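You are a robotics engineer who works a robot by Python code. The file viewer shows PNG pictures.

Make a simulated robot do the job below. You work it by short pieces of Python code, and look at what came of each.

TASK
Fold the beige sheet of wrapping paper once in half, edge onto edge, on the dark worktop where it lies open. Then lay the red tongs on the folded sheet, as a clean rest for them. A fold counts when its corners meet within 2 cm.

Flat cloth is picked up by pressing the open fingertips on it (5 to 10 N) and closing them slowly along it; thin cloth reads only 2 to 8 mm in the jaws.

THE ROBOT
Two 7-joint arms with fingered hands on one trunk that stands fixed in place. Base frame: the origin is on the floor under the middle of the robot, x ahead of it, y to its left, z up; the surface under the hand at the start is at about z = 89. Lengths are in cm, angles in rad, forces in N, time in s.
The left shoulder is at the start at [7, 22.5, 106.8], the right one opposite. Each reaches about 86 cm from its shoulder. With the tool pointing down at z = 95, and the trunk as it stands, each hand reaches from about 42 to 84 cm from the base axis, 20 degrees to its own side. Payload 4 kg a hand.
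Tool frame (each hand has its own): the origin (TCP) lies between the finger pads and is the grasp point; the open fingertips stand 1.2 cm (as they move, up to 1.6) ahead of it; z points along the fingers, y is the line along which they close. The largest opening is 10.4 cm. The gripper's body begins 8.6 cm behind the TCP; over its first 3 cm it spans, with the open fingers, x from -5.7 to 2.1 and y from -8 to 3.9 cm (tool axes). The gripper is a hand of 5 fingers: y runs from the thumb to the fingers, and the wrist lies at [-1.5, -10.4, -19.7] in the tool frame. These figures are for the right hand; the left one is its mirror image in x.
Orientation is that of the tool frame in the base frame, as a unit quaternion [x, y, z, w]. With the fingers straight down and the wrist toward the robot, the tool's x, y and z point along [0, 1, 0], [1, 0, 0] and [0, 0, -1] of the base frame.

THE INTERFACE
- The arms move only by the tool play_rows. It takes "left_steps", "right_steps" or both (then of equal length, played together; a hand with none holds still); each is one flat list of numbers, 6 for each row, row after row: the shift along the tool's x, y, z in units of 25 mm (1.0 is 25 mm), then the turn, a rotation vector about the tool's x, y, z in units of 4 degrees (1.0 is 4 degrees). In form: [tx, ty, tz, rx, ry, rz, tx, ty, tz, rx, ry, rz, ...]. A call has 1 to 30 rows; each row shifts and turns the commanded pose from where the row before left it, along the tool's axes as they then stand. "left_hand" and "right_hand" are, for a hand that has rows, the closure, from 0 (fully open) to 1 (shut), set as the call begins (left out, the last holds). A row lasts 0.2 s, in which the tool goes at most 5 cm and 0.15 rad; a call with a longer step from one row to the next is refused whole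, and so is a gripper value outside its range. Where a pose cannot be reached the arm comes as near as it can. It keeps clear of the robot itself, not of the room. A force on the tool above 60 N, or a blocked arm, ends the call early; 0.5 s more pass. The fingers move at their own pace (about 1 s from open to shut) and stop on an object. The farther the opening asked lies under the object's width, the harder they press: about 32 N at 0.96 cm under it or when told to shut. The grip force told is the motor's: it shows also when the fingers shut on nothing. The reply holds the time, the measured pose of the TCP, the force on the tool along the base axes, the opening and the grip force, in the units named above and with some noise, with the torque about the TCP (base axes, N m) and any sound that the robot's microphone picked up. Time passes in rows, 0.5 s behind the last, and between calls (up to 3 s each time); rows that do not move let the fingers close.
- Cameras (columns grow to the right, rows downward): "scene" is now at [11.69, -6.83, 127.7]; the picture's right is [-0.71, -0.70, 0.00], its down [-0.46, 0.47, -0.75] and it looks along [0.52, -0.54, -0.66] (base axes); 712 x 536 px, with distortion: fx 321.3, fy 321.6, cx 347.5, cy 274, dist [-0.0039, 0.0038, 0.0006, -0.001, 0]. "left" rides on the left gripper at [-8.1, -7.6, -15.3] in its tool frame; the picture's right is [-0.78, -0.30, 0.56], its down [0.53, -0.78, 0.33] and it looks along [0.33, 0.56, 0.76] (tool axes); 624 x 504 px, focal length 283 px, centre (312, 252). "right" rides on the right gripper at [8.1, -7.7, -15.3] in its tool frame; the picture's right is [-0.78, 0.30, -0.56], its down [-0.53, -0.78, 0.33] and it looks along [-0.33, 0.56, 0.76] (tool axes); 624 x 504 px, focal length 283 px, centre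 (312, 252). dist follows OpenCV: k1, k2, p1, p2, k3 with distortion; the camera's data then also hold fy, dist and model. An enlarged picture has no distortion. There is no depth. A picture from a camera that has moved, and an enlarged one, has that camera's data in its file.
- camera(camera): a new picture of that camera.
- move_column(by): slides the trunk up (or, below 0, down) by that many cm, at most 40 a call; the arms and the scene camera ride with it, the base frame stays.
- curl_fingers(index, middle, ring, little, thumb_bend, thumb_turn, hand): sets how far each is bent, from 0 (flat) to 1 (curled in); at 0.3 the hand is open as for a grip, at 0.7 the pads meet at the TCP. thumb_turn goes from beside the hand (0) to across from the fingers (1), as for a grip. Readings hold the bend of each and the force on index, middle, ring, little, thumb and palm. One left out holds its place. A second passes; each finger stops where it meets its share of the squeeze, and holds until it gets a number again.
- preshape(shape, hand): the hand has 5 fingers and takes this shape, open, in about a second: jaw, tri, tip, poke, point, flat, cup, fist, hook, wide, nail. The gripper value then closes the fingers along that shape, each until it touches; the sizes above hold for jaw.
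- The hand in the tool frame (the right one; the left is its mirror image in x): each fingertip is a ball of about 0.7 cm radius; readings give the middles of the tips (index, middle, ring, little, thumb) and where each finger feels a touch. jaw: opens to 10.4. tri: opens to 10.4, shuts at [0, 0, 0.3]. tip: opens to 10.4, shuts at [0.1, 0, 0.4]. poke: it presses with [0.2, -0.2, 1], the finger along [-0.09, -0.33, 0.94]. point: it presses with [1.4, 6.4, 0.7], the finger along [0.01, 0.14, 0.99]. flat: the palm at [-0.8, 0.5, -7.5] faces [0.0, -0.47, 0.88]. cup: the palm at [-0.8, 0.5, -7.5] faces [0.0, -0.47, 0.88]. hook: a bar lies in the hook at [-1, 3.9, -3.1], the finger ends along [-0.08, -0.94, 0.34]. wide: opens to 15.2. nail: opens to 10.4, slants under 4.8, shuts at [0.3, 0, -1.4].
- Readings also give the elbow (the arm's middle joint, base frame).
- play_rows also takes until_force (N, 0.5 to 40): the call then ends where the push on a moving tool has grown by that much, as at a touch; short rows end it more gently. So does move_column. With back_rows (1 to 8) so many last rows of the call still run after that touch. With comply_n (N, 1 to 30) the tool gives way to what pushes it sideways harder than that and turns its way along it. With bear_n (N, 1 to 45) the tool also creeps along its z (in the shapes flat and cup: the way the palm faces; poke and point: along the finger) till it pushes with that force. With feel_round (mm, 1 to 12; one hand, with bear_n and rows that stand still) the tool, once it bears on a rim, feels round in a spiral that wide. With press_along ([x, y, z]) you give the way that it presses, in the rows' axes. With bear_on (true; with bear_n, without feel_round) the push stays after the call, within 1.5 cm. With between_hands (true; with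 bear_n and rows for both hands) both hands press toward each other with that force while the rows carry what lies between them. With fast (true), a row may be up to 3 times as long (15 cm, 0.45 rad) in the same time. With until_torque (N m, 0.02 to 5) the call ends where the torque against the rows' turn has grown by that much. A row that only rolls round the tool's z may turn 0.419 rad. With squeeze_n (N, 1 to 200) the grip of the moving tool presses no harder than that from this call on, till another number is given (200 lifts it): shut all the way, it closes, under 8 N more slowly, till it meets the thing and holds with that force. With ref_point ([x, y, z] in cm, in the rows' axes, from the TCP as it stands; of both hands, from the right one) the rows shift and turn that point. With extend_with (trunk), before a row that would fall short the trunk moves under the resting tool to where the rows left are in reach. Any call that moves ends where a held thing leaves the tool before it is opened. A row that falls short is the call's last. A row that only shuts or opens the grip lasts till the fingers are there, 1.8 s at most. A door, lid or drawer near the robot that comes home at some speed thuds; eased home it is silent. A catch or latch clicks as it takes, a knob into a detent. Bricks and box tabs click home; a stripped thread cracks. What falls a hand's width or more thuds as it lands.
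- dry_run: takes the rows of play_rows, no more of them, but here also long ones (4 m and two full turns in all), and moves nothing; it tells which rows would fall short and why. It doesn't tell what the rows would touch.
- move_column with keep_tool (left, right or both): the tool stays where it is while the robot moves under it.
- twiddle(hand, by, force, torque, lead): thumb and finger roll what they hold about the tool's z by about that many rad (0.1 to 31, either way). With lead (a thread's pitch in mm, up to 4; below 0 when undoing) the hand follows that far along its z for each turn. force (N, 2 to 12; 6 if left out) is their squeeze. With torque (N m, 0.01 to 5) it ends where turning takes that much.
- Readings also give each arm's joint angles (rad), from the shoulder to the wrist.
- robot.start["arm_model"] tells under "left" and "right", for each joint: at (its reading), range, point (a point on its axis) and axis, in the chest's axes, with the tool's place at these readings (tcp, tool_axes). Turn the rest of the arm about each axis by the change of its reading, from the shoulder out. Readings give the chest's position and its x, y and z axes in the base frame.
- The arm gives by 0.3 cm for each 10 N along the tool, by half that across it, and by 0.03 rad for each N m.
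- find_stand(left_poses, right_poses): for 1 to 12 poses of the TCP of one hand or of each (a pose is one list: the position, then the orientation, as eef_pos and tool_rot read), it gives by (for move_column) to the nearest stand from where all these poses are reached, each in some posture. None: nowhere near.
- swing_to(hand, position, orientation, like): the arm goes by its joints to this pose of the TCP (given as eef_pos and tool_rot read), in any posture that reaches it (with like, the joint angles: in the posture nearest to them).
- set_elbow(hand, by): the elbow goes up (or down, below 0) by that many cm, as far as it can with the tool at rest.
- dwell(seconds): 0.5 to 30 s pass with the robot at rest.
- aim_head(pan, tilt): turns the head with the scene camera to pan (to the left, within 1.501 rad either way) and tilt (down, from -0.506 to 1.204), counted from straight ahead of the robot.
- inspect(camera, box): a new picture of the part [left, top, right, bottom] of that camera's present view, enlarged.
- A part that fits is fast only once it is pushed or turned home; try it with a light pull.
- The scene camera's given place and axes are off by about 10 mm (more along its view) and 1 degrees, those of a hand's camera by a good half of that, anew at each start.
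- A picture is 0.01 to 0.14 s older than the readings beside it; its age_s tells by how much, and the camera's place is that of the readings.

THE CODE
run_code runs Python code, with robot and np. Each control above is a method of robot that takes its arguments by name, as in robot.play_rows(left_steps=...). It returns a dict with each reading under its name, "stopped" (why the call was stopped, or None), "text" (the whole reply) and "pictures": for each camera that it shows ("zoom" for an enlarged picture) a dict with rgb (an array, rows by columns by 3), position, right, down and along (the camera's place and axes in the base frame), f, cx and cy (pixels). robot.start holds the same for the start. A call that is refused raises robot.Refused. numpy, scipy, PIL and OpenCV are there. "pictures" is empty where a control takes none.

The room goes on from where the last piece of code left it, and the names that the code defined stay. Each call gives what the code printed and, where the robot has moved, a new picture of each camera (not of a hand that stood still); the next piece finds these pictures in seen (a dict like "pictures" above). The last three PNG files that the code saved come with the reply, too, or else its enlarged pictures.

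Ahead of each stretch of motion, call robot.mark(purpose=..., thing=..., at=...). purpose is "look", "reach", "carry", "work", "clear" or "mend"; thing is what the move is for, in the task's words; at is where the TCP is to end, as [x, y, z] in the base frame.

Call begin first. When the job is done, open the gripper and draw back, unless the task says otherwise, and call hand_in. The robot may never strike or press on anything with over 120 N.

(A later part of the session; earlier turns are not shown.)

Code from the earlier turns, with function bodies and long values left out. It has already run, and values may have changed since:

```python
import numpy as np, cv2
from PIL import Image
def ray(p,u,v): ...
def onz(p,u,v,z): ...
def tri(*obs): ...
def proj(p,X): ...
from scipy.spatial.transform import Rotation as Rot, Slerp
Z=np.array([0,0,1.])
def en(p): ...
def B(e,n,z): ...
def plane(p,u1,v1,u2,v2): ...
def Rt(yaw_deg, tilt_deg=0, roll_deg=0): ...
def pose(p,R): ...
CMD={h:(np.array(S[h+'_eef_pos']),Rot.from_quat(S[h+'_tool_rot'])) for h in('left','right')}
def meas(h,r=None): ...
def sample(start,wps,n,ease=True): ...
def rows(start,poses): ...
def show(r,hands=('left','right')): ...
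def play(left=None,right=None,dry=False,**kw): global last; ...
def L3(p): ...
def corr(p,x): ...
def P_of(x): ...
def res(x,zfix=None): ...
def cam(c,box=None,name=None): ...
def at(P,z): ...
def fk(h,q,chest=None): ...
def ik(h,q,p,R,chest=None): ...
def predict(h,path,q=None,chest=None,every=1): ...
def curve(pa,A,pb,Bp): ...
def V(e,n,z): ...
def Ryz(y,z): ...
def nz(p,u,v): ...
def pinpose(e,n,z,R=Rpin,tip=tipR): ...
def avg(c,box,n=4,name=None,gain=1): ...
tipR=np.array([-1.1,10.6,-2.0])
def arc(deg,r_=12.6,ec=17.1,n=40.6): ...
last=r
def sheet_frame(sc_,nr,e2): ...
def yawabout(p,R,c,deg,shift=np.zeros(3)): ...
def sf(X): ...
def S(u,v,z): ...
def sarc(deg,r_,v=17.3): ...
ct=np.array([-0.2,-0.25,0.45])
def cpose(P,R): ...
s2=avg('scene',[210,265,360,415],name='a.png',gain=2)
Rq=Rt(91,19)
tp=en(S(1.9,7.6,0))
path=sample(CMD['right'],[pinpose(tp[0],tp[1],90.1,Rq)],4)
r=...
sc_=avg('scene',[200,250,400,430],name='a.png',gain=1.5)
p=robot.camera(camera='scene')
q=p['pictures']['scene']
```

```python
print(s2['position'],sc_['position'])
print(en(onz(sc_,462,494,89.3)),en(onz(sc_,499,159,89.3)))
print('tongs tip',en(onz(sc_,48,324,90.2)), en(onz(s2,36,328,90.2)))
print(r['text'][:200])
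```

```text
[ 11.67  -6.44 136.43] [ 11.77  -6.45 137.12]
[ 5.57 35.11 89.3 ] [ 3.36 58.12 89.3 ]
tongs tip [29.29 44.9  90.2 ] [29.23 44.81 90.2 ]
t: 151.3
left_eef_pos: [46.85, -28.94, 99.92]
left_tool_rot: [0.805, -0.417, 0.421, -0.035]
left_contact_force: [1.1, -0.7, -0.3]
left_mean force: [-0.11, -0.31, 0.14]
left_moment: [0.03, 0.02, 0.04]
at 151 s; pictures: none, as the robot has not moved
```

```python
NR,u_,v_=sheet_frame(sc_,(462,494),(499,159))
NR=NR-0.2*v_
CMD['left']=meas('left')
yw=-90-3
wps=[cpose(sarc(140,12.2,17.6),Rt(yw,-28,45)),cpose(sarc(163,12.5,17.5),Rt(yw,-24,45))]
path=sample(CMD['left'],wps,8)
txt=robot.dry_run(left_steps=rows(CMD['left'],path))['text'];print(txt)
predict('left',path,every=20)
```

```text
NR [ 5.57 35.11 89.3 ] yaw -5.481458801210416
0.97 5.56 89.96
2.27 7.76 89.91
1.66 10.11 90.06
-0.6 12.48 90.39
-3.84 3.18 90.9
every row is in reach
left fingertips at the last pose, as now bent (base frame): [[41.5, -32.5, 92.4], [42.0, -33.7, 93.4], [42.4, -34.6, 94.9], [41.7, -35.4, 96.7], [42.4, -32.0, 93.2]]
0 elbow [ 36.22  17.72 119.99] wrist [ 15.26  40.51 117.59] q [ 1.74 -0.23 -1.66  1.38  1.49 -0.82 -1.08] err 0.000
7 elbow [ 33.44  19.41 116.95] wrist [ 10.66  39.73 111.23] q [ 1.65 -0.33 -1.76  1.38  1.36 -0.73 -0.96] err 0.000
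at 151 s; pictures: scene
```

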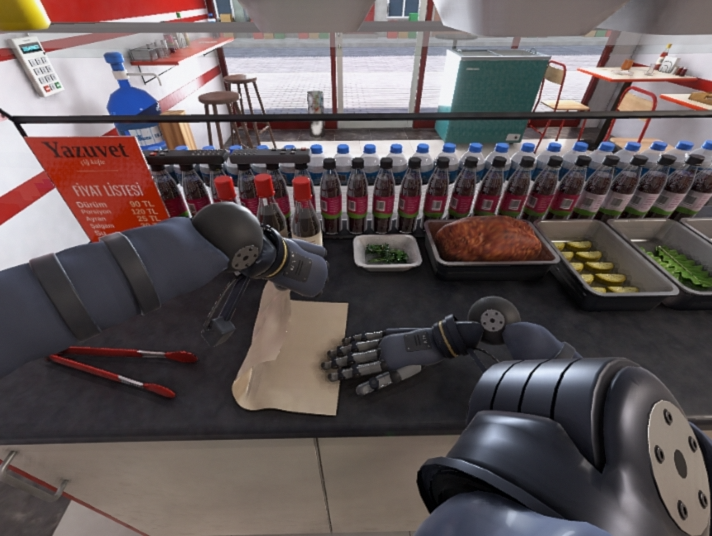

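```python
robot.mark(purpose='work',thing='beige sheet of wrapping paper',at=[float(x) for x in path[-1][0]])
r=play(left=path);show(r,['right'])
sc_=avg('scene',[200,250,400,430],name='a.png',gain=1.5)
rc=cam('right',name='c.png');lc=cam('left')
```

```text
t 154.0 stopped None
left enz [ 6.42 52.38 93.14] y [-0.91 -0.05 -0.41] z [ 0.25  0.72 -0.65] F [ 0.07 -0.07  1.  ] M [0.01, -0.03, 0.01] w 0.0 gf 3.2
   ff [0.0, 0.1, 0.0, 0.0, 0.0, 0.0] tips [[-0.53, 0.28, 0.33], [1.11, 0.3, 0.41], [2.77, -0.02, 0.12], [4.36, 0.23, -1.17], [-0.19, -0.89, 0.44]] elbow [ 33.86  19.35 112.18] q [1.489, -0.316, -1.607, 1.381, 1.215, -0.89, -1.028]
t 154.0 stopped None
right enz [-2.11 42.11 83.98] y [ 0.94 -0.02  0.35] z [ 0.35 -0.   -0.94] F [ 0.71 -0.14  8.7 ] M [0.5, -0.57, 0.02] w 0.0 gf 0.0
   ff [0.1, 0.1, 0.1, 0.0, 0.0, 0.1] tips [[1.27, 9.65, -2.37], [-1.07, 10.7, -2.01], [-3.33, 9.84, -2.42], [-5.42, 7.57, -3.55], [4.0, 5.71, -4.74]] elbow [-37.63  19.42  95.15] q [-0.843, 0.524, 0.75, 2.328, 1.681, -1.117, -1.018]
at 154 s; pictures: scene, right, left, a.png, c.png
```

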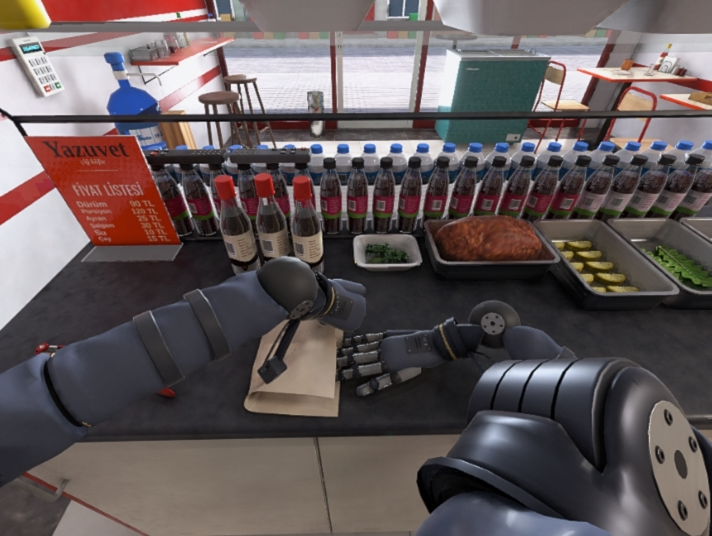

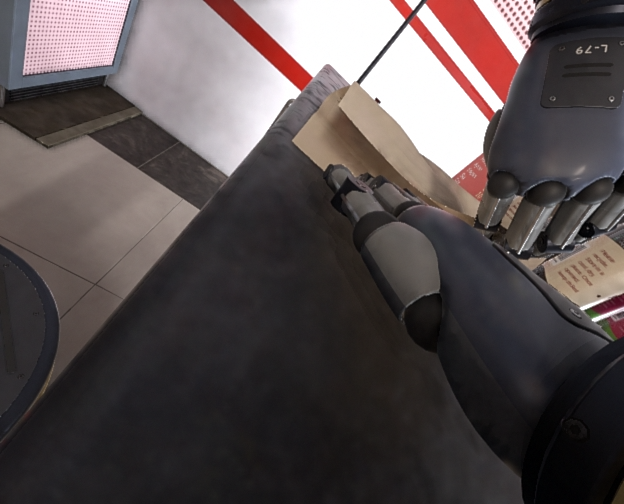

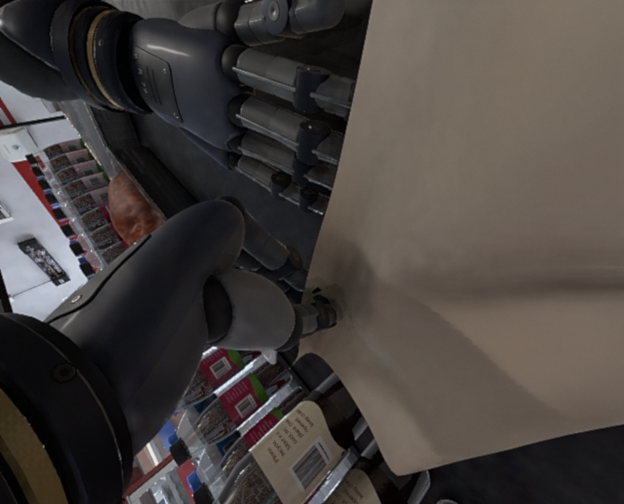

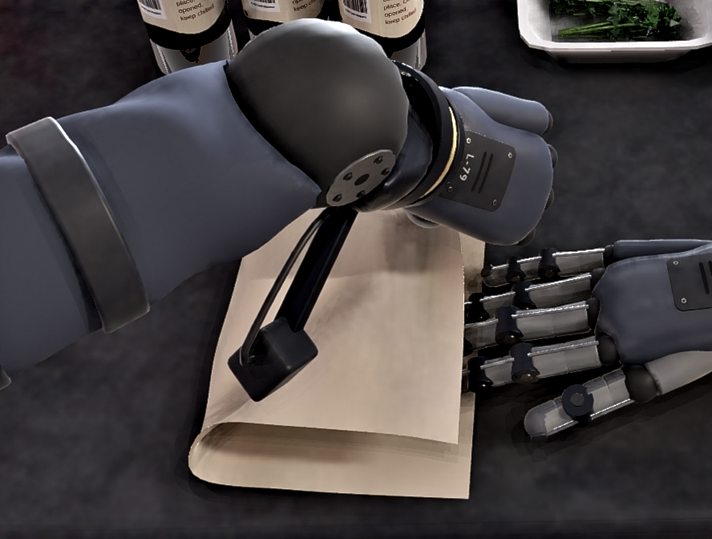

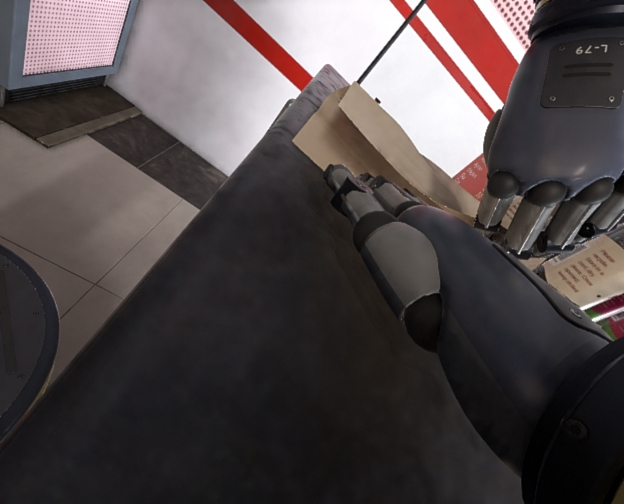

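```python
X,e=tri((sc_,468,498),(rc,292,141));print('NR',en(X),sf(X),e)
X,e=tri((sc_,457,443),(rc,338,105));print('NL',en(X),sf(X),e)
X,e=tri((sc_,215,422),(rc,355,82));print('looptop?',en(X),sf(X),e)
o,d=ray(lc,397,474)
for z in (92,94,96,97,98): print(z,sf(o+d*(z-o[2])/d[2]),proj(rc,o+d*(z-o[2])/d[2]).round())
p,R=meas('left')
print('pinch',sf(p+R.apply(ct)))
r2=avg('right',[280,50,620,290],name='c.png',gain=2)
l2=avg('left',[240,220,624,504],name='b.png',gain=2.5)
```

```text
NR [ 5.27 34.8  89.18] [-0.33 -0.08 -0.12] [0.07, 0.07]
NL [ 5.72 35.78 92.81] [0.21 0.85 3.51] [0.09, 0.09]
looptop? [17.4  36.7  93.64] [11.93  0.65  4.34] [0.02, 0.02]
92 [15.96 30.29  2.7 ] [505. 254.]
94 [14.   23.97  4.7 ] [496. 222.]
96 [12.04 17.65  6.7 ] [485. 181.]
97 [11.07 14.49  7.7 ] [479. 156.]
98 [10.09 11.33  8.7 ] [471. 128.]
pinch [ 2.92 17.47  3.52]
at 154 s; pictures: c.png, b.png
```

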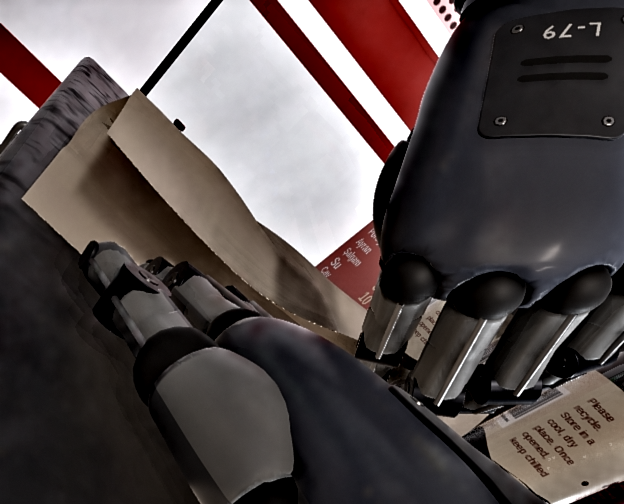

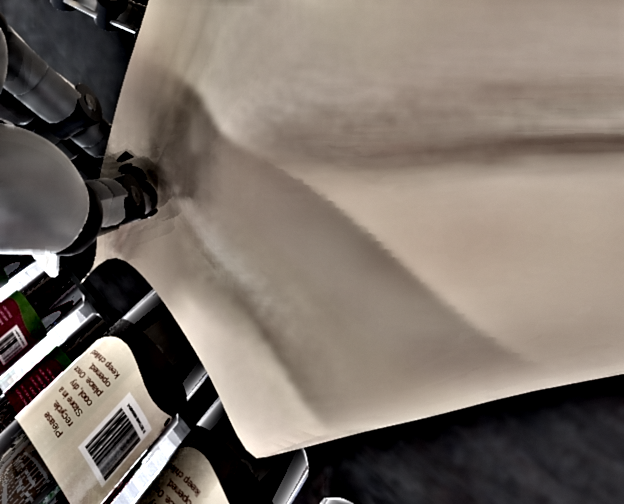

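```python
NR=NR-0.25*u_
th0=np.array([-0.19,-0.89,0.44]); th1=np.array([-0.03,-2.2,0.31])
def tpose(P,R,t): return (P-R.apply(t),R)
p,R=CMD['left'];print('thumb now',sf(p+R.apply(th0)))
path1=sample(CMD['left'],[tpose(S(3.25,17.1,1.7),Rt(yw,-15,44),th0)],3)
path2=[tpose(S(3.15,17.1,1.3),Rt(yw,-8,43),0.4*th0+0.6*th1),tpose(S(3.1,17.1,0.9),Rt(yw,-1,41),th1),tpose(S(3.1,17.1,0.75),Rt(yw,6,38),th1),tpose(S(3.1,17.1,0.7),Rt(yw,12,36),th1)]
print(robot.dry_run(left_steps=rows(CMD['left'],path1+path2))['text'])
predict('left',path1+path2,every=20)
p,R=path2[-1];print('cam',sf(p+R.apply([-8.1,-7.6,-15.3])),[sf(p+R.apply(t)) for t in ([-0.58,2.2,0.42],[1.05,2.2,0.38],[-0.8,5,-4],[-1,3.5,-9])])
```

```text
thumb now [ 3.87 17.47  3.93]
every row is in reach
left fingertips at the last pose, as now bent (base frame): [[39.4, -33.6, 90.0], [40.5, -34.6, 90.9], [41.7, -35.0, 92.2], [42.2, -35.2, 94.1], [40.6, -33.0, 90.0]]
0 elbow [ 34.32  18.92 111.28] wrist [ 11.27  39.73 110.52] q [ 1.46 -0.3  -1.6   1.38  1.22 -0.86 -1.03] err 0.000
6 elbow [ 35.43  16.06 102.65] wrist [ 18.95  42.28 105.01] q [ 1.17 -0.21 -1.4   1.25  1.67 -0.76 -1.38] err 0.000
cam [9.34 1.11 7.29] [array([-1.3 , 16.91,  1.21]), array([-1.04, 18.2 ,  2.18]), array([-3.44, 14.22,  5.16]), array([-1.3 , 11.03,  8.69])]
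at 154 s; pictures: scene
```

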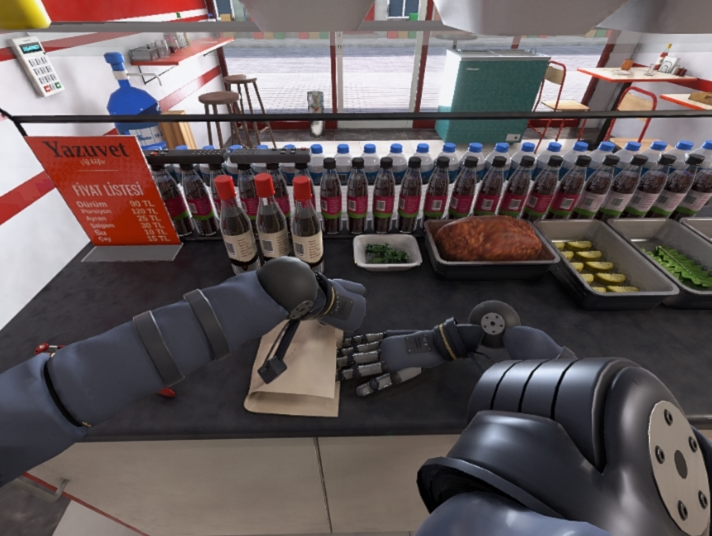

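```python
th1=np.array([-0.03,-2.35,0.31])
path2=[tpose(S(3.15,17.1,1.3),Rt(yw,-8,43),0.4*th0+0.6*th1),tpose(S(3.1,17.1,0.9),Rt(yw,-1,41),th1),tpose(S(3.1,17.1,0.75),Rt(yw,6,38),th1),tpose(S(3.1,17.1,0.65),Rt(yw,12,36),th1)]
robot.mark(purpose='work',thing='beige sheet of wrapping paper',at=[float(x) for x in path2[-1][0]])
r=play(left=path1)
if not r['stopped']:
    r=play(left=path2,left_hand=0.7,squeeze_n=12)
show(r,['right'])
sc_=avg('scene',[200,250,400,430],name='a.png',gain=1.5)
rc=cam('right');lc=cam('left')
```

```text
t 155.2 stopped None
left enz [ 6.   51.94 91.19] y [-0.96 -0.05 -0.26] z [ 0.15  0.7  -0.7 ] F [ 0.14 -0.85  0.2 ] M [0.03, 0.02, 0.02] w 0.0 gf 2.9
   ff [0.0, 0.0, 0.1, 0.0, 0.0, 0.0] tips [[-0.53, 0.28, 0.33], [1.11, 0.3, 0.41], [2.77, -0.02, 0.12], [4.36, 0.23, -1.17], [-0.19, -0.89, 0.44]] elbow [ 35.05  18.52 109.04] q [1.391, -0.264, -1.59, 1.389, 1.25, -0.798, -1.052]
t 156.6 stopped None
left enz [ 4.52 51.95 90.64] y [-0.98 -0.05  0.2 ] z [-0.19  0.58 -0.79] F [ 1.41 -0.42  0.8 ] M [0.02, -0.03, 0.0] w 3.25 gf 0.1
   ff [0.0, 0.0, 0.0, 0.1, 0.5, 0.0] tips [[-0.57, 2.35, 0.48], [1.09, 2.24, 0.33], [2.85, 2.25, -0.02], [4.17, 2.53, -1.32], [0.1, -2.45, 0.31]] elbow [ 36.   16.4 104.2] q [1.239, -0.209, -1.475, 1.251, 1.756, -0.698, -1.377]
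t 156.6 stopped None
right enz [-2.11 42.09 84.01] y [ 0.94 -0.02  0.35] z [ 0.35 -0.   -0.94] F [2.55 0.42 6.8 ] M [0.36, -0.42, 0.03] w 9.62 gf 0.2
   ff [0.1, 0.2, 0.1, 0.1, 0.1, 0.0] tips [[1.27, 9.65, -2.37], [-1.09, 10.55, -2.04], [-3.25, 9.69, -2.39], [-5.42, 7.57, -3.55], [4.0, 5.71, -4.74]] elbow [-37.52  19.33  94.82] q [-0.843, 0.527, 0.757, 2.334, 1.686, -1.121, -1.011]
at 157 s; pictures: scene, left, a.png
```

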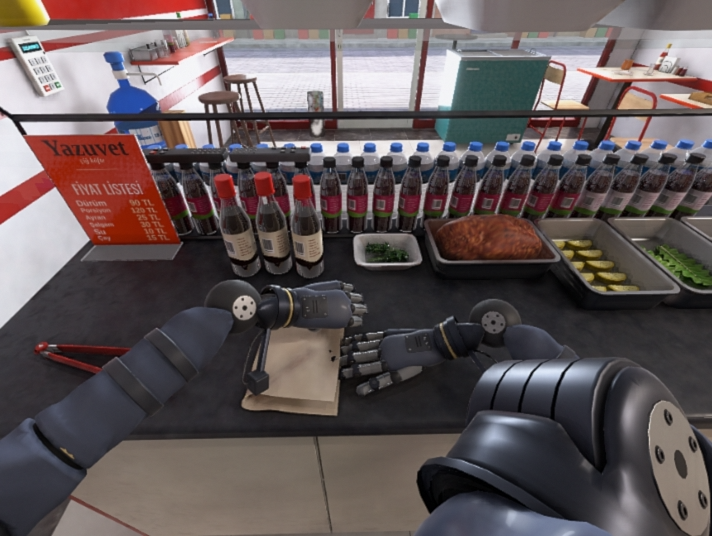

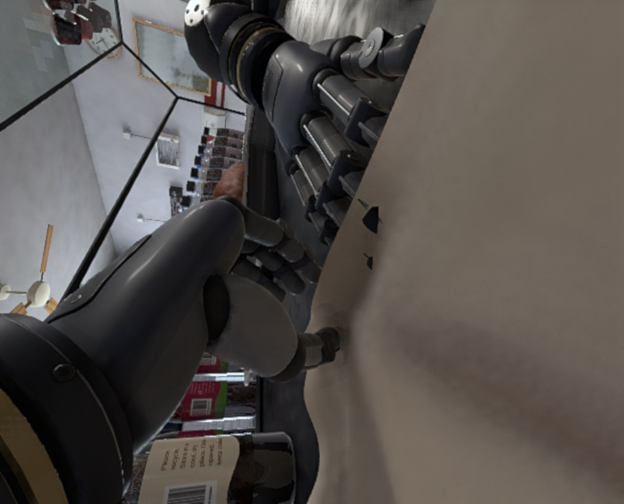

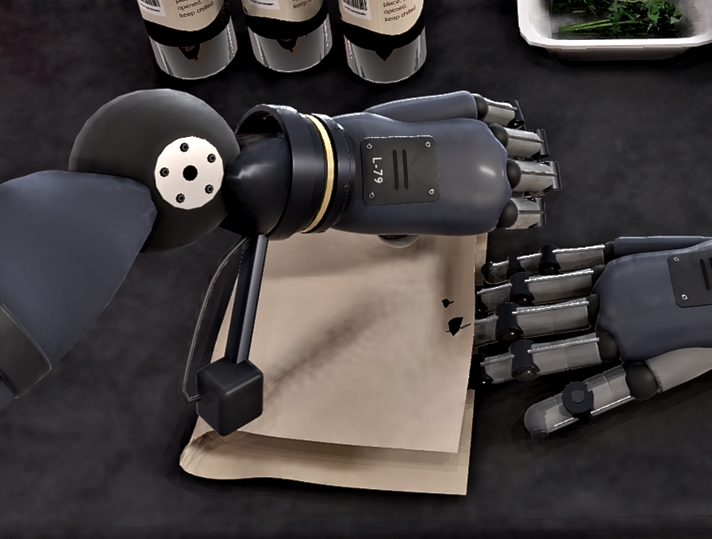

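```python
r2=avg('right',[270,50,624,300],name='c.png',gain=2)
s2=avg('scene',[230,330,360,430],name='a.png',gain=2)
Image.fromarray(rc['rgb']).save('b.png')
```

```text
at 157 s; pictures: c.png, a.png, b.png
```

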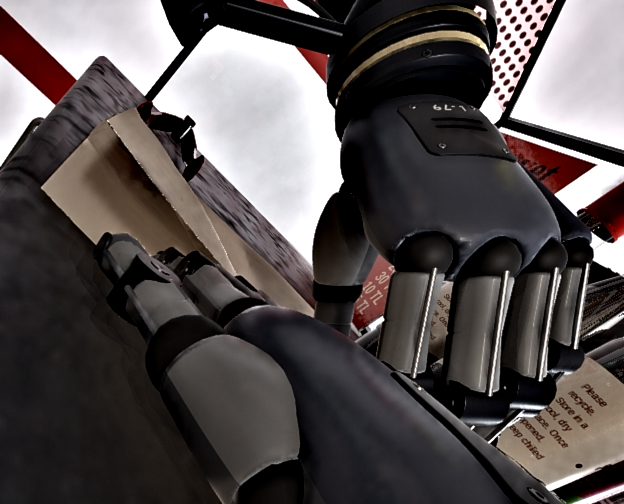

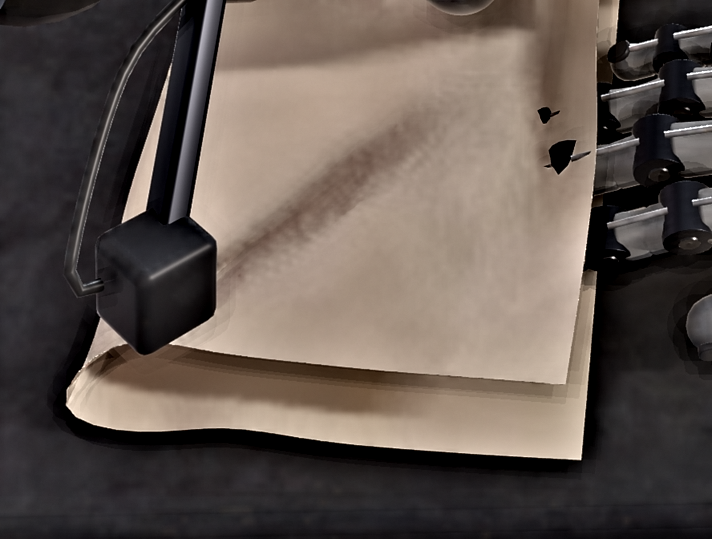

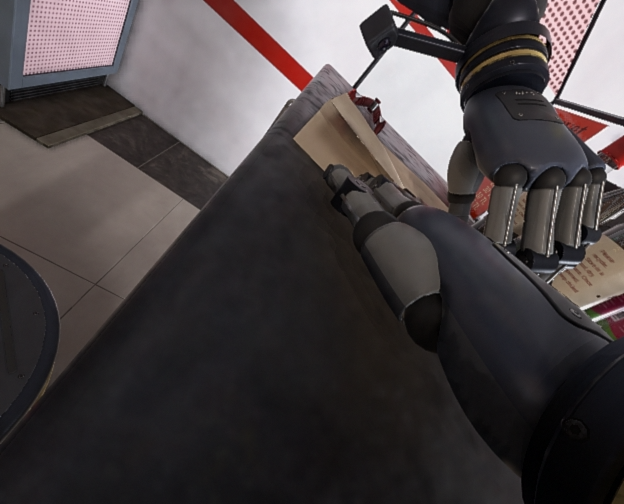

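```python
X,e=tri((s2,581,460),(r2,41,187));print('NR',en(X),sf(X),e)
X,e=tri((s2,566,383),(r2,108,121));print('NL',en(X),sf(X),e)
X,e=tri((s2,120,345),(r2,136,108));print('loop',en(X),sf(X),e)
for px in [(596,150),(597,20)]:
    print(px,[sf(onz(s2,*px,z)) for z in (90,91,92)])
print('bottom edge',sf(onz(s2,617,10,89.3)),sf(onz(s2,596,272,89.3)))
p,R=meas('left');print('thumb',sf(p+R.apply(last['left_fingertips'][4])))
for px in [(303,395),(318,460),(308,503),(325,265)]:
    print(px,[sf(onz(lc,*px,z)) for z in (90,91,92,93)])
```

```text
NR [ 5.36 34.75 89.38] [ 0.01 -0.15  0.08] [0.06, 0.06]
NL [ 5.68 35.25 92.74] [0.37 0.32 3.44] [0.07, 0.07]
loop [17.88 36.8  92.42] [12.67  0.7   3.12] [0.01, 0.01]
(596, 150) [array([0.55, 9.49, 0.7 ]), array([0.46, 8.82, 1.7 ]), array([0.37, 8.15, 2.7 ])]
(597, 20) [array([ 1.03, 14.59,  0.7 ]), array([ 0.93, 13.81,  1.7 ]), array([ 0.83, 13.03,  2.7 ])]
bottom edge [ 0.45 15.62  0.  ] [0.19 5.68 0.  ]
thumb [ 3.18 17.22  0.66]
(303, 395) [array([ 4.95, 23.67,  0.7 ]), array([ 5.57, 20.46,  1.7 ]), array([ 6.19, 17.24,  2.7 ]), array([ 6.81, 14.03,  3.7 ])]
(318, 460) [array([ 9.04, 21.51,  0.7 ]), array([ 9.07, 18.6 ,  1.7 ]), array([ 9.11, 15.69,  2.7 ]), array([ 9.15, 12.79,  3.7 ])]
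(308, 503) [array([11.15, 24.21,  0.7 ]), array([10.89, 20.92,  1.7 ]), array([10.63, 17.63,  2.7 ]), array([10.37, 14.34,  3.7 ])]
(325, 265) [array([-1.98, 16.26,  0.7 ]), array([-0.38, 14.1 ,  1.7 ]), array([ 1.23, 11.93,  2.7 ]), array([2.83, 9.77, 3.7 ])]
at 157 s; pictures: none, as the robot has not moved
```

```python
CMD['left']=meas('left');CMD['right']=meas('right')
th=np.array(last['left_fingertips'][4]);p,R=CMD['left'];TH=p+R.apply(th)
Ra=R;Rb=Rt(yw,22,14)
pathL=[tpose(TH,Ra*Rot.from_rotvec(s*(Ra.inv()*Rb).as_rotvec()),th) for s in (0.0,0.12,0.36,0.64,0.88,1.0)]
print(robot.dry_run(left_steps=rows(CMD['left'],pathL))['text']);predict('left',pathL,every=20)
def spin(u,v,z,R):
    t=en(S(u,v,z));return pinpose(t[0],t[1],t[2],R)
p0,R0=CMD['right'];print(sf(p0+R0.apply(tipR)))
Rh=Rt(98,24)
wps=[(p0+1.0*Z-0.5*u_,R0),spin(-1.6,7.8,1.9,Rt(92,20)),spin(-1.4,7.8,4.8,Rt(94,21)),spin(3.5,7.8,5.4,Rt(96,23)),spin(7.6,7.6,4.2,Rh),spin(7.5,7.6,1.0,Rh)]
pathR=sample(CMD['right'],wps,13)
print(robot.dry_run(right_steps=rows(CMD['right'],pathR))['text']);predict('right',pathR,every=3)
for p,R in pathR: print(sf(p+R.apply(tipR)),end=' ')
```

```text
left hand would fall short: row 6 (row 6: the arm would meet the robot's body; short by 0.1 cm and 0.052 rad; no clear posture reaches the last pose from here; it does with the tool turned by [0.0, -0.244, 0.105] rad about the base axes; with extend_with the robot looks for a place from which the rows are in reach)
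left fingertips at the last pose, as now bent (base frame): [[38.0, -34.8, 91.5], [39.2, -35.9, 91.9], [40.5, -36.8, 92.6], [41.5, -37.3, 94.2], [41.7, -32.3, 89.9]]
0 elbow [ 35.91  16.49 104.2 ] wrist [ 18.68  42.33 105.03] q [ 1.24 -0.21 -1.47  1.25  1.76 -0.7  -1.38] err 0.000
5 elbow [ 29.6   19.54 105.62] wrist [ 21.85  49.62 105.3 ] q [ 1.25 -0.43 -1.32  0.71  2.08 -1.17 -1.56] err 0.000
[2.56 7.93 0.31]
every row is in reach
right fingertips at the last pose, as now bent (base frame): [[36.9, -21.3, 90.6], [39.4, -21.8, 90.6], [40.5, -23.9, 90.6], [40.8, -27.2, 90.9], [31.9, -23.2, 91.2]]
0 elbow [-37.76  19.39  94.97] wrist [-19.11  43.8   99.55] q [-0.85  0.53  0.78  2.34  1.7  -1.13 -1.  ] err 0.000
3 elbow [-38.68  18.02  96.46] wrist [-22.43  43.92 101.91] q [-0.92  0.51  0.95  2.34  1.84 -1.23 -1.05] err 0.000
6 elbow [-38.67  22.68  96.34] wrist [-19.34  45.78 103.94] q [-0.84  0.64  0.91  2.35  1.87 -1.19 -0.96] err 0.000
9 elbow [-37.34  28.24  95.82] wrist [-13.65  47.27 102.26] q [-0.69  0.77  0.65  2.32  1.76 -1.05 -0.88] err 0.000
12 elbow [-37.04  27.13  95.  ] wrist [-13.73  47.27  98.95] q [-0.69  0.73  0.57  2.27  1.74 -1.02 -0.98] err 0.000
[2.24 7.93 1.05] [1.37 7.93 1.74] [-0.34  7.87  2.26] [-1.22  7.8   3.17] [-1.1   7.77  5.53] [-0.19  7.86  6.06] [2.15 7.84 6.31] [4.37 7.78 6.42] [6.66 7.66 6.04] [7.89 7.59 5.33] [7.91 7.59 4.29] [7.87 7.59 3.  ] [7.82 7.59 2.02]
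at 157 s; pictures: scene
```

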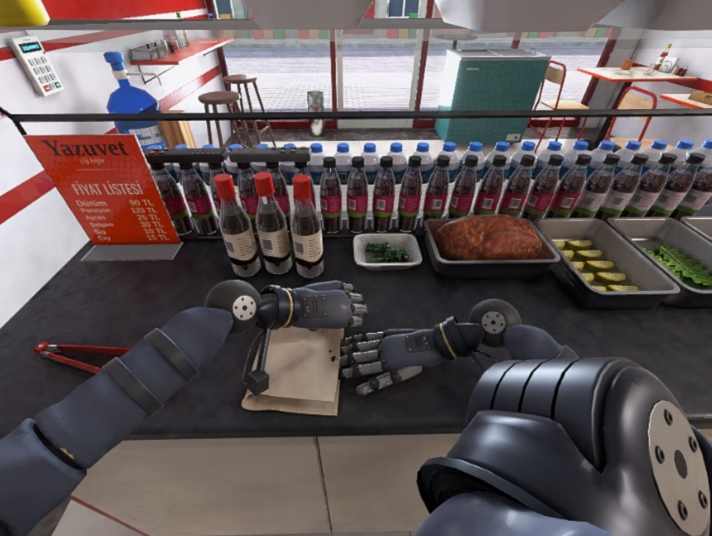

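```python
def spin(u,v,z,R): return (S(u,v,z)-R.apply(tipR),R)
Rb=Rt(yw,22,21)
pathL=[tpose(TH,Ra*Rot.from_rotvec(s*(Ra.inv()*Rb).as_rotvec()),th) for s in (0.0,0.15,0.5,0.85,1.0)]
print(robot.dry_run(left_steps=rows(CMD['left'],pathL))['text']);predict('left',pathL,every=20)
p,R=pathL[-1];print('cam',sf(p+R.apply([-8.1,-7.6,-15.3])),[sf(p+R.apply(t)) for t in ([-0.58,2.35,0.42],[-0.8,5,-4],[-1,3.5,-9],[-1,-4,-7],[-1,-3,-12])])
Rh=Rt(94,20)
wps=[(p0+1.0*Z-0.4*u_,R0),spin(-1.5,7.8,1.5,Rt(92,20)),spin(-1.5,7.6,4.4,Rt(92,20)),spin(3.0,7.2,5.1,Rt(93,20)),spin(7.4,6.8,4.0,Rh),spin(7.3,6.8,1.0,Rh)]
pathR=sample(CMD['right'],wps,13)
print(robot.dry_run(right_steps=rows(CMD['right'],pathR))['text']);predict('right',pathR,every=3)
for p,R in pathR: print(sf(p+R.apply(tipR)),end=' ')
```

```text
every row is in reach
left fingertips at the last pose, as now bent (base frame): [[38.0, -34.8, 91.4], [39.2, -35.8, 92.0], [40.5, -36.7, 92.9], [41.4, -37.0, 94.5], [41.7, -32.3, 89.9]]
0 elbow [ 35.91  16.49 104.2 ] wrist [ 18.68  42.33 105.03] q [ 1.24 -0.21 -1.47  1.25  1.76 -0.7  -1.38] err 0.000
4 elbow [ 32.36  18.05 103.89] wrist [ 21.76  47.23 104.77] q [ 1.21 -0.33 -1.33  0.92  2.03 -1.01 -1.54] err 0.000
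cam [11.73  3.59  9.52] [array([-1.42, 16.83,  2.13]), array([-2.44, 15.08,  6.88]), array([ 0.59, 12.97, 10.58]), array([ 6.87, 13.41,  6.04]), array([ 7.61, 11.59, 10.74])]
every row is in reach
right fingertips at the last pose, as now bent (base frame): [[36.0, -20.8, 89.7], [38.4, -21.5, 89.6], [39.5, -23.7, 89.7], [39.6, -26.9, 90.1], [31.0, -22.3, 90.6]]
0 elbow [-37.77  19.47  94.97] wrist [-19.04  43.81  99.64] q [-0.85  0.53  0.78  2.35  1.7  -1.13 -0.99] err 0.000
3 elbow [-38.45  17.34  96.21] wrist [-22.72  43.8  100.34] q [-0.92  0.49  0.91  2.31  1.82 -1.22 -1.1 ] err 0.000
6 elbow [-38.97  20.56  96.69] wrist [-19.75  43.91 103.79] q [-0.89  0.59  0.93  2.4   1.8  -1.18 -0.92] err 0.000
9 elbow [-38.08  26.45  96.25] wrist [-13.74  44.57 102.89] q [-0.76  0.74  0.68  2.41  1.63 -1.04 -0.75] err 0.000
12 elbow [-37.83  25.34  95.58] wrist [-13.79  44.56  99.75] q [-0.76  0.7   0.6   2.36  1.6  -1.   -0.84] err 0.000
[2.31 7.93 1.14] [1.47 7.93 1.39] [-0.4   7.87  1.41] [-1.51  7.79  1.58] [-1.53  7.66  3.78] [-0.92  7.51  4.7 ] [1.41 7.32 5.03] [3.69 7.14 5.07] [6.03 6.93 4.72] [7.35 6.8  4.14] [7.39 6.8  3.23] [7.36 6.8  1.96] [7.3 6.8 1. ]
at 157 s; pictures: scene
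```

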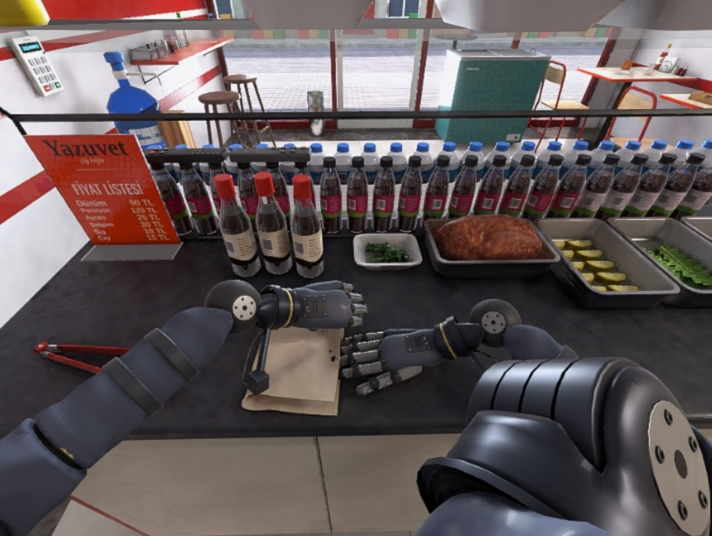

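```python
robot.mark(purpose='work',thing='beige sheet of wrapping paper',at=[float(x) for x in pathL[-1][0]])
Rm=pathL[2][1]
r=play(left=pathL,bear_n=6,bear_on=True,press_along=[float(x) for x in Rm.inv().apply(-Z)])
p,R=meas('left');print('thumb',sf(p+R.apply(last['left_fingertips'][4])))
if not r['stopped']:
    CMD['right']=meas('right');p0,R0=CMD['right']
    wps=[(p0+1.1*Z-0.3*u_,R0),spin(-1.6,7.8,1.9,Rt(92,21)),spin(-1.7,7.6,4.9,Rt(92,21)),spin(3.0,7.2,5.6,Rt(93,21.5)),spin(7.2,6.8,4.9,Rt(94,21.5))]
    pathR=sample(CMD['right'],wps,11)
    robot.mark(purpose='reach',thing='beige sheet of wrapping paper',at=[float(x) for x in pathR[-1][0]])
    r=play(right=pathR);show(r,['left'])
sc_=avg('scene',[200,250,400,430],name='a.png',gain=1.5)
rc=cam('right');lc=cam('left')
```

```text
t 158.4 stopped None
left enz [ 4.83 52.09 90.88] y [-0.92 -0.05  0.38] z [-0.37  0.35 -0.86] F [1.34 1.77 7.5 ] M [0.11, -0.19, -0.03] w 3.28 gf 0.0
   ff [0.1, 0.1, 0.0, 0.0, 6.9, 0.1] tips [[-0.57, 2.35, 0.48], [1.09, 2.24, 0.33], [2.85, 2.25, -0.02], [4.17, 2.53, -1.32], [0.25, -2.14, 0.21]] elbow [ 32.19  18.05 103.34] q [1.19, -0.328, -1.316, 0.918, 2.007, -1.019, -1.546]
thumb [ 3.09 17.4   0.67]
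t 161.9 stopped None
right enz [ 2.65 41.91 88.16] y [ 0.94 -0.07  0.34] z [ 0.34 -0.03 -0.94] F [-0.14  0.28 -0.2 ] M [0.03, 0.02, 0.03] w 0.0 gf 0.2
   ff [0.0, 0.0, 0.0, 0.0, 0.0, 0.0] tips [[1.23, 9.65, -2.43], [-1.05, 10.62, -1.9], [-3.25, 9.69, -2.39], [-5.42, 7.57, -3.55], [4.0, 5.71, -4.74]] elbow [-36.66  25.95  94.42] q [-0.693, 0.682, 0.674, 2.409, 1.611, -1.122, -0.749]
t 161.9 stopped None
left enz [ 4.55 52.05 91.11] y [-0.92 -0.05  0.38] z [-0.38  0.34 -0.86] F [-1.48 -2.62  7.2 ] M [0.07, -0.05, 0.05] w 3.17 gf 0.1
   ff [0.0, 0.1, 0.0, 0.0, 5.7, 0.0] tips [[-0.57, 2.35, 0.48], [1.09, 2.24, 0.33], [2.85, 2.25, -0.02], [4.17, 2.53, -1.32], [-0.01, -2.45, 0.34]] elbow [ 32.1   18.05 103.69] q [1.192, -0.33, -1.314, 0.92, 2.009, -1.023, -1.539]
at 162 s; pictures: scene, right, left, a.png
```

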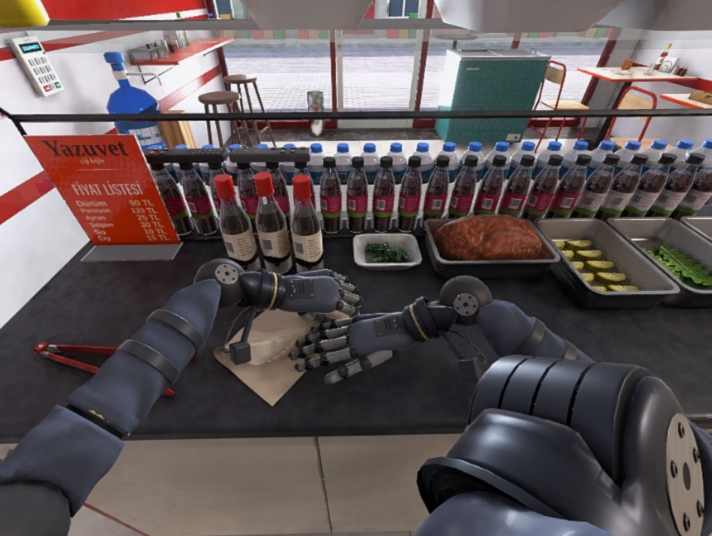

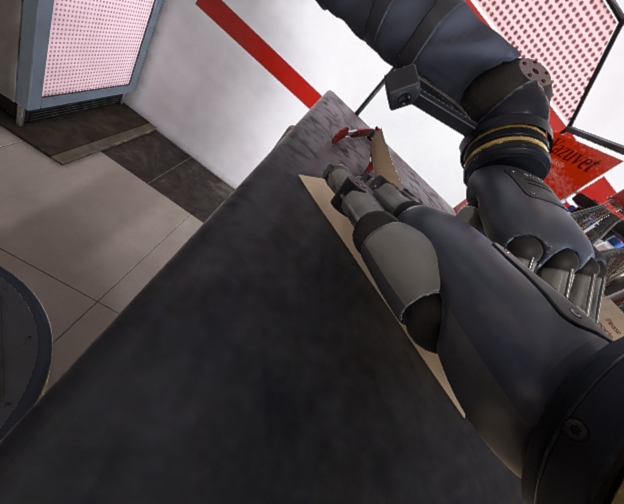

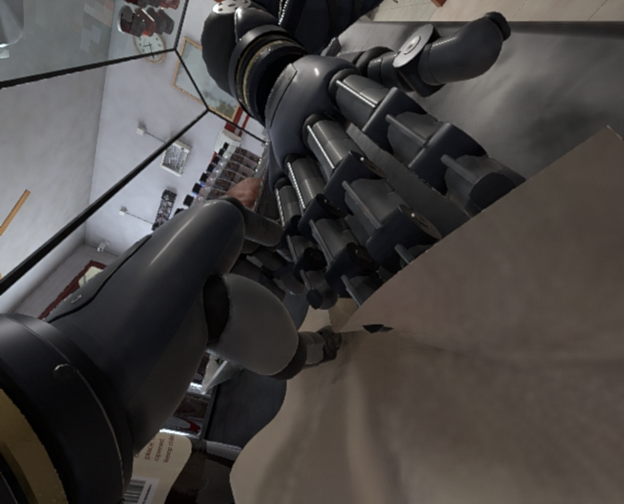

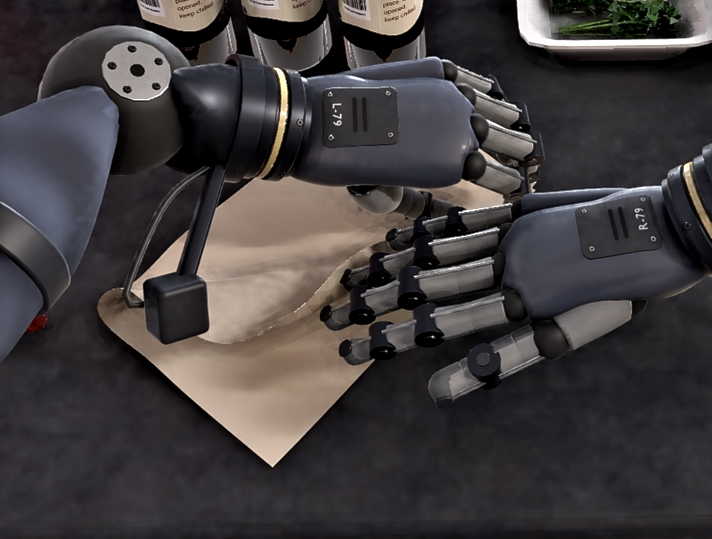

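```python
s2=avg('scene',[200,280,380,420],name='a.png',gain=2)
r2=avg('right',[270,90,500,290],name='c.png',gain=2)
l2=avg('left',[200,100,624,504],name='b.png',gain=2)
NR,u_,v_=sheet_frame(sc_,(272,467),(375,360))
p,R=meas('left');TH=p+R.apply(last['left_fingertips'][4]);print('thumb',sf(TH),en(TH))
for z in (93,94,95,96,97):
    X=onz(lc,610,126,z);print(z,sf(X),proj(s2,X).round(),proj(r2,X).round())
print('FR',sf(onz(rc,465,417,89.3)))
```

```text
NR [15.26 36.46 89.3 ] yaw -38.061882296561045
-1.27 5.62 93.74
1.07 6.57 93.55
1.78 8.9 93.68
1.48 12.11 94.04
-6.45 6.6 94.59
thumb [ 3.   17.75  0.57] [ 6.68 52.28 89.87]
93 [-2.8   4.02  3.7 ] [398. 401.] [179. 205.]
94 [-1.83  3.63  4.7 ] [370. 381.] [211. 175.]
95 [-0.87  3.24  5.7 ] [342. 361.] [242. 147.]
96 [0.09 2.85 6.7 ] [312. 340.] [273. 119.]
97 [1.05 2.46 7.7 ] [283. 318.] [302.  92.]
FR [-0.28 23.14  0.  ]
at 162 s; pictures: a.png, c.png, b.png
```

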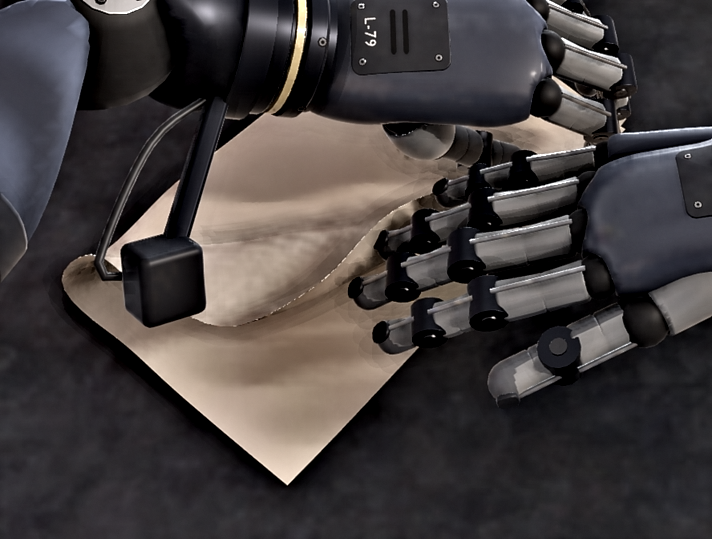

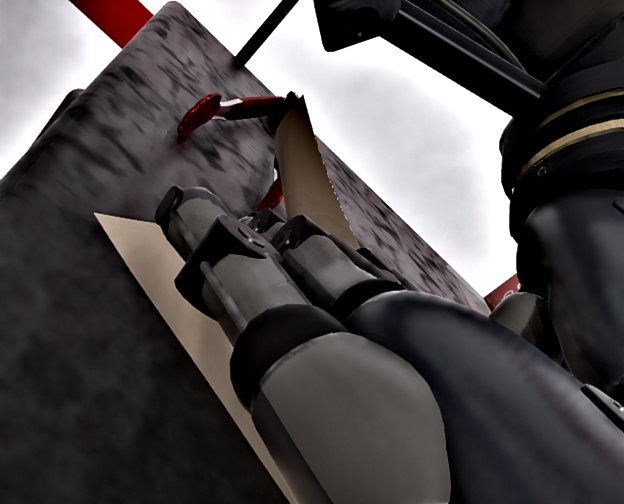

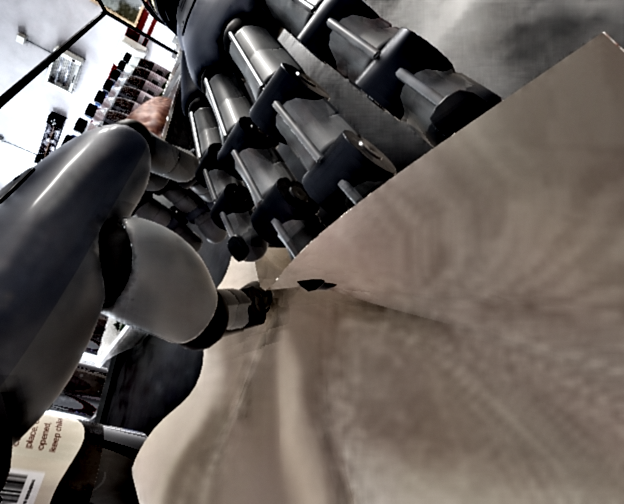

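```python
CMD['right']=meas('right');p0,R0=CMD['right']
pathR=sample(CMD['right'],[(p0+B(-7.5,-1.2,0.8),R0)],6)
print(robot.dry_run(right_steps=rows(CMD['right'],pathR))['text'])
robot.mark(purpose='mend',thing='beige sheet of wrapping paper',at=[float(x) for x in pathR[-1][0]])
r=play(right=pathR);show(r,['left'])
sc_=avg('scene',[200,250,400,430],name='a.png',gain=1.5)
rc=cam('right');lc=cam('left')
```

```text
every row is in reach
right fingertips at the last pose, as now bent (base frame): [[30.0, -25.3, 94.3], [32.4, -26.0, 94.2], [33.4, -28.2, 94.3], [33.6, -31.4, 94.7], [25.0, -26.8, 95.2]]
t 163.6 stopped None
right enz [-4.76 41.05 88.95] y [ 0.94 -0.07  0.34] z [ 0.34 -0.03 -0.94] F [0.   0.14 0.3 ] M [0.0, -0.02, 0.0] w 0.0 gf 0.1
   ff [0.0, 0.1, 0.1, 0.0, 0.0, 0.0] tips [[1.23, 9.65, -2.43], [-1.05, 10.62, -1.9], [-3.25, 9.69, -2.39], [-5.42, 7.57, -3.55], [4.0, 5.71, -4.74]] elbow [-37.84  19.14  95.76] q [-0.866, 0.52, 0.969, 2.391, 1.833, -1.293, -0.974]
t 163.6 stopped None
left enz [ 4.52 51.99 91.14] y [-0.92 -0.05  0.38] z [-0.38  0.34 -0.86] F [ 0.35 -1.48  5.9 ] M [0.1, -0.1, 0.04] w 3.32 gf 0.0
   ff [0.0, 0.1, 0.1, 0.0, 5.4, 0.0] tips [[-0.57, 2.35, 0.48], [1.09, 2.24, 0.33], [2.85, 2.25, -0.02], [4.17, 2.53, -1.32], [0.1, -2.42, 0.31]] elbow [ 32.29  17.9  103.42] q [1.19, -0.328, -1.316, 0.925, 2.007, -1.019, -1.538]
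at 164 s; pictures: scene, right, a.png
```

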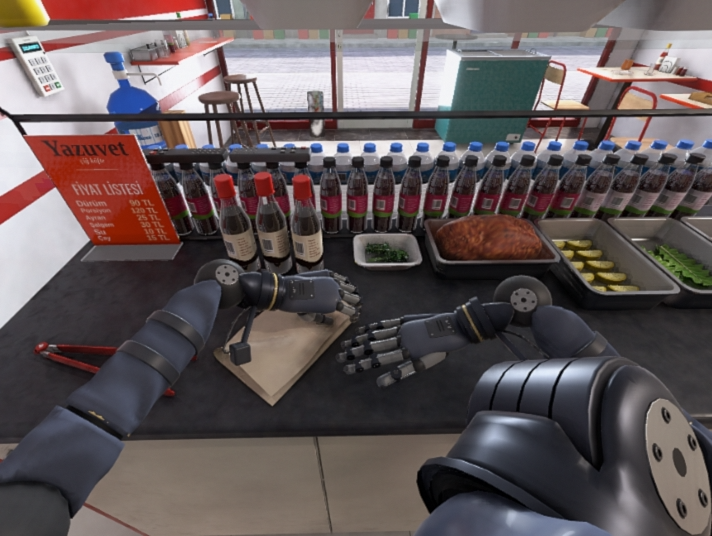

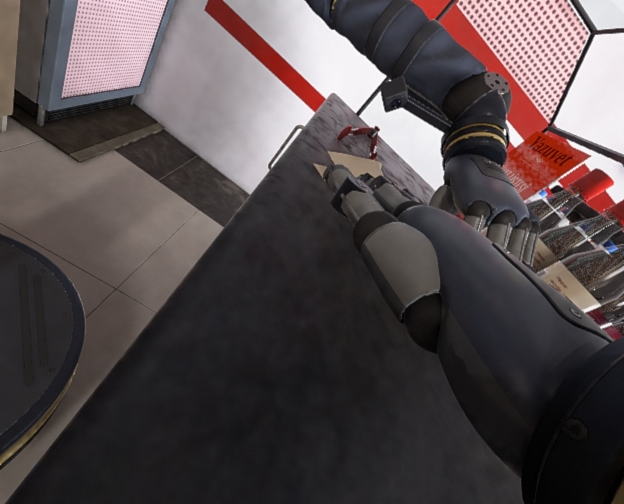

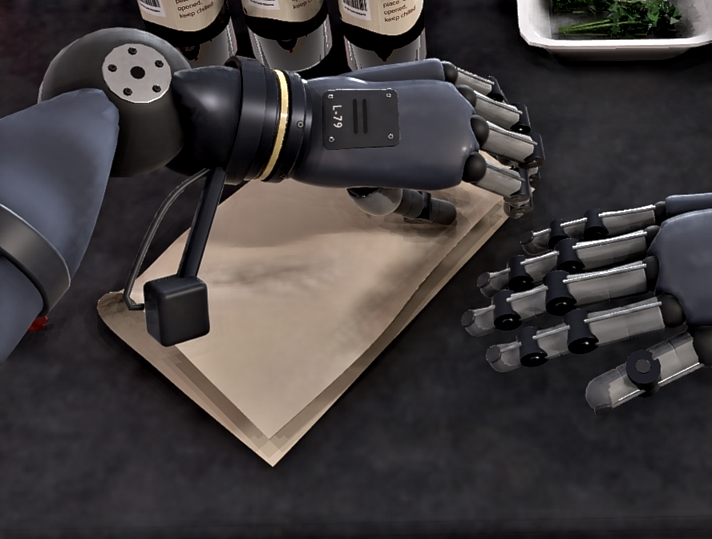

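```python
s2=avg('scene',[200,280,380,420],name='a.png',gain=2)
r2=avg('right',[280,110,460,250],name='c.png',gain=2)
l2=cam('left',name='b.png')
NR,u_,v_=sheet_frame(sc_,(272,466),(503,228))
```

```text
NR [15.28 36.52 89.3 ] yaw -38.30767293733605
-7.66 9.51 94.53
-5.31 10.45 94.34
-4.59 12.78 94.47
-4.88 15.99 94.83
-12.84 10.52 95.38
at 164 s; pictures: a.png, c.png, b.png
```

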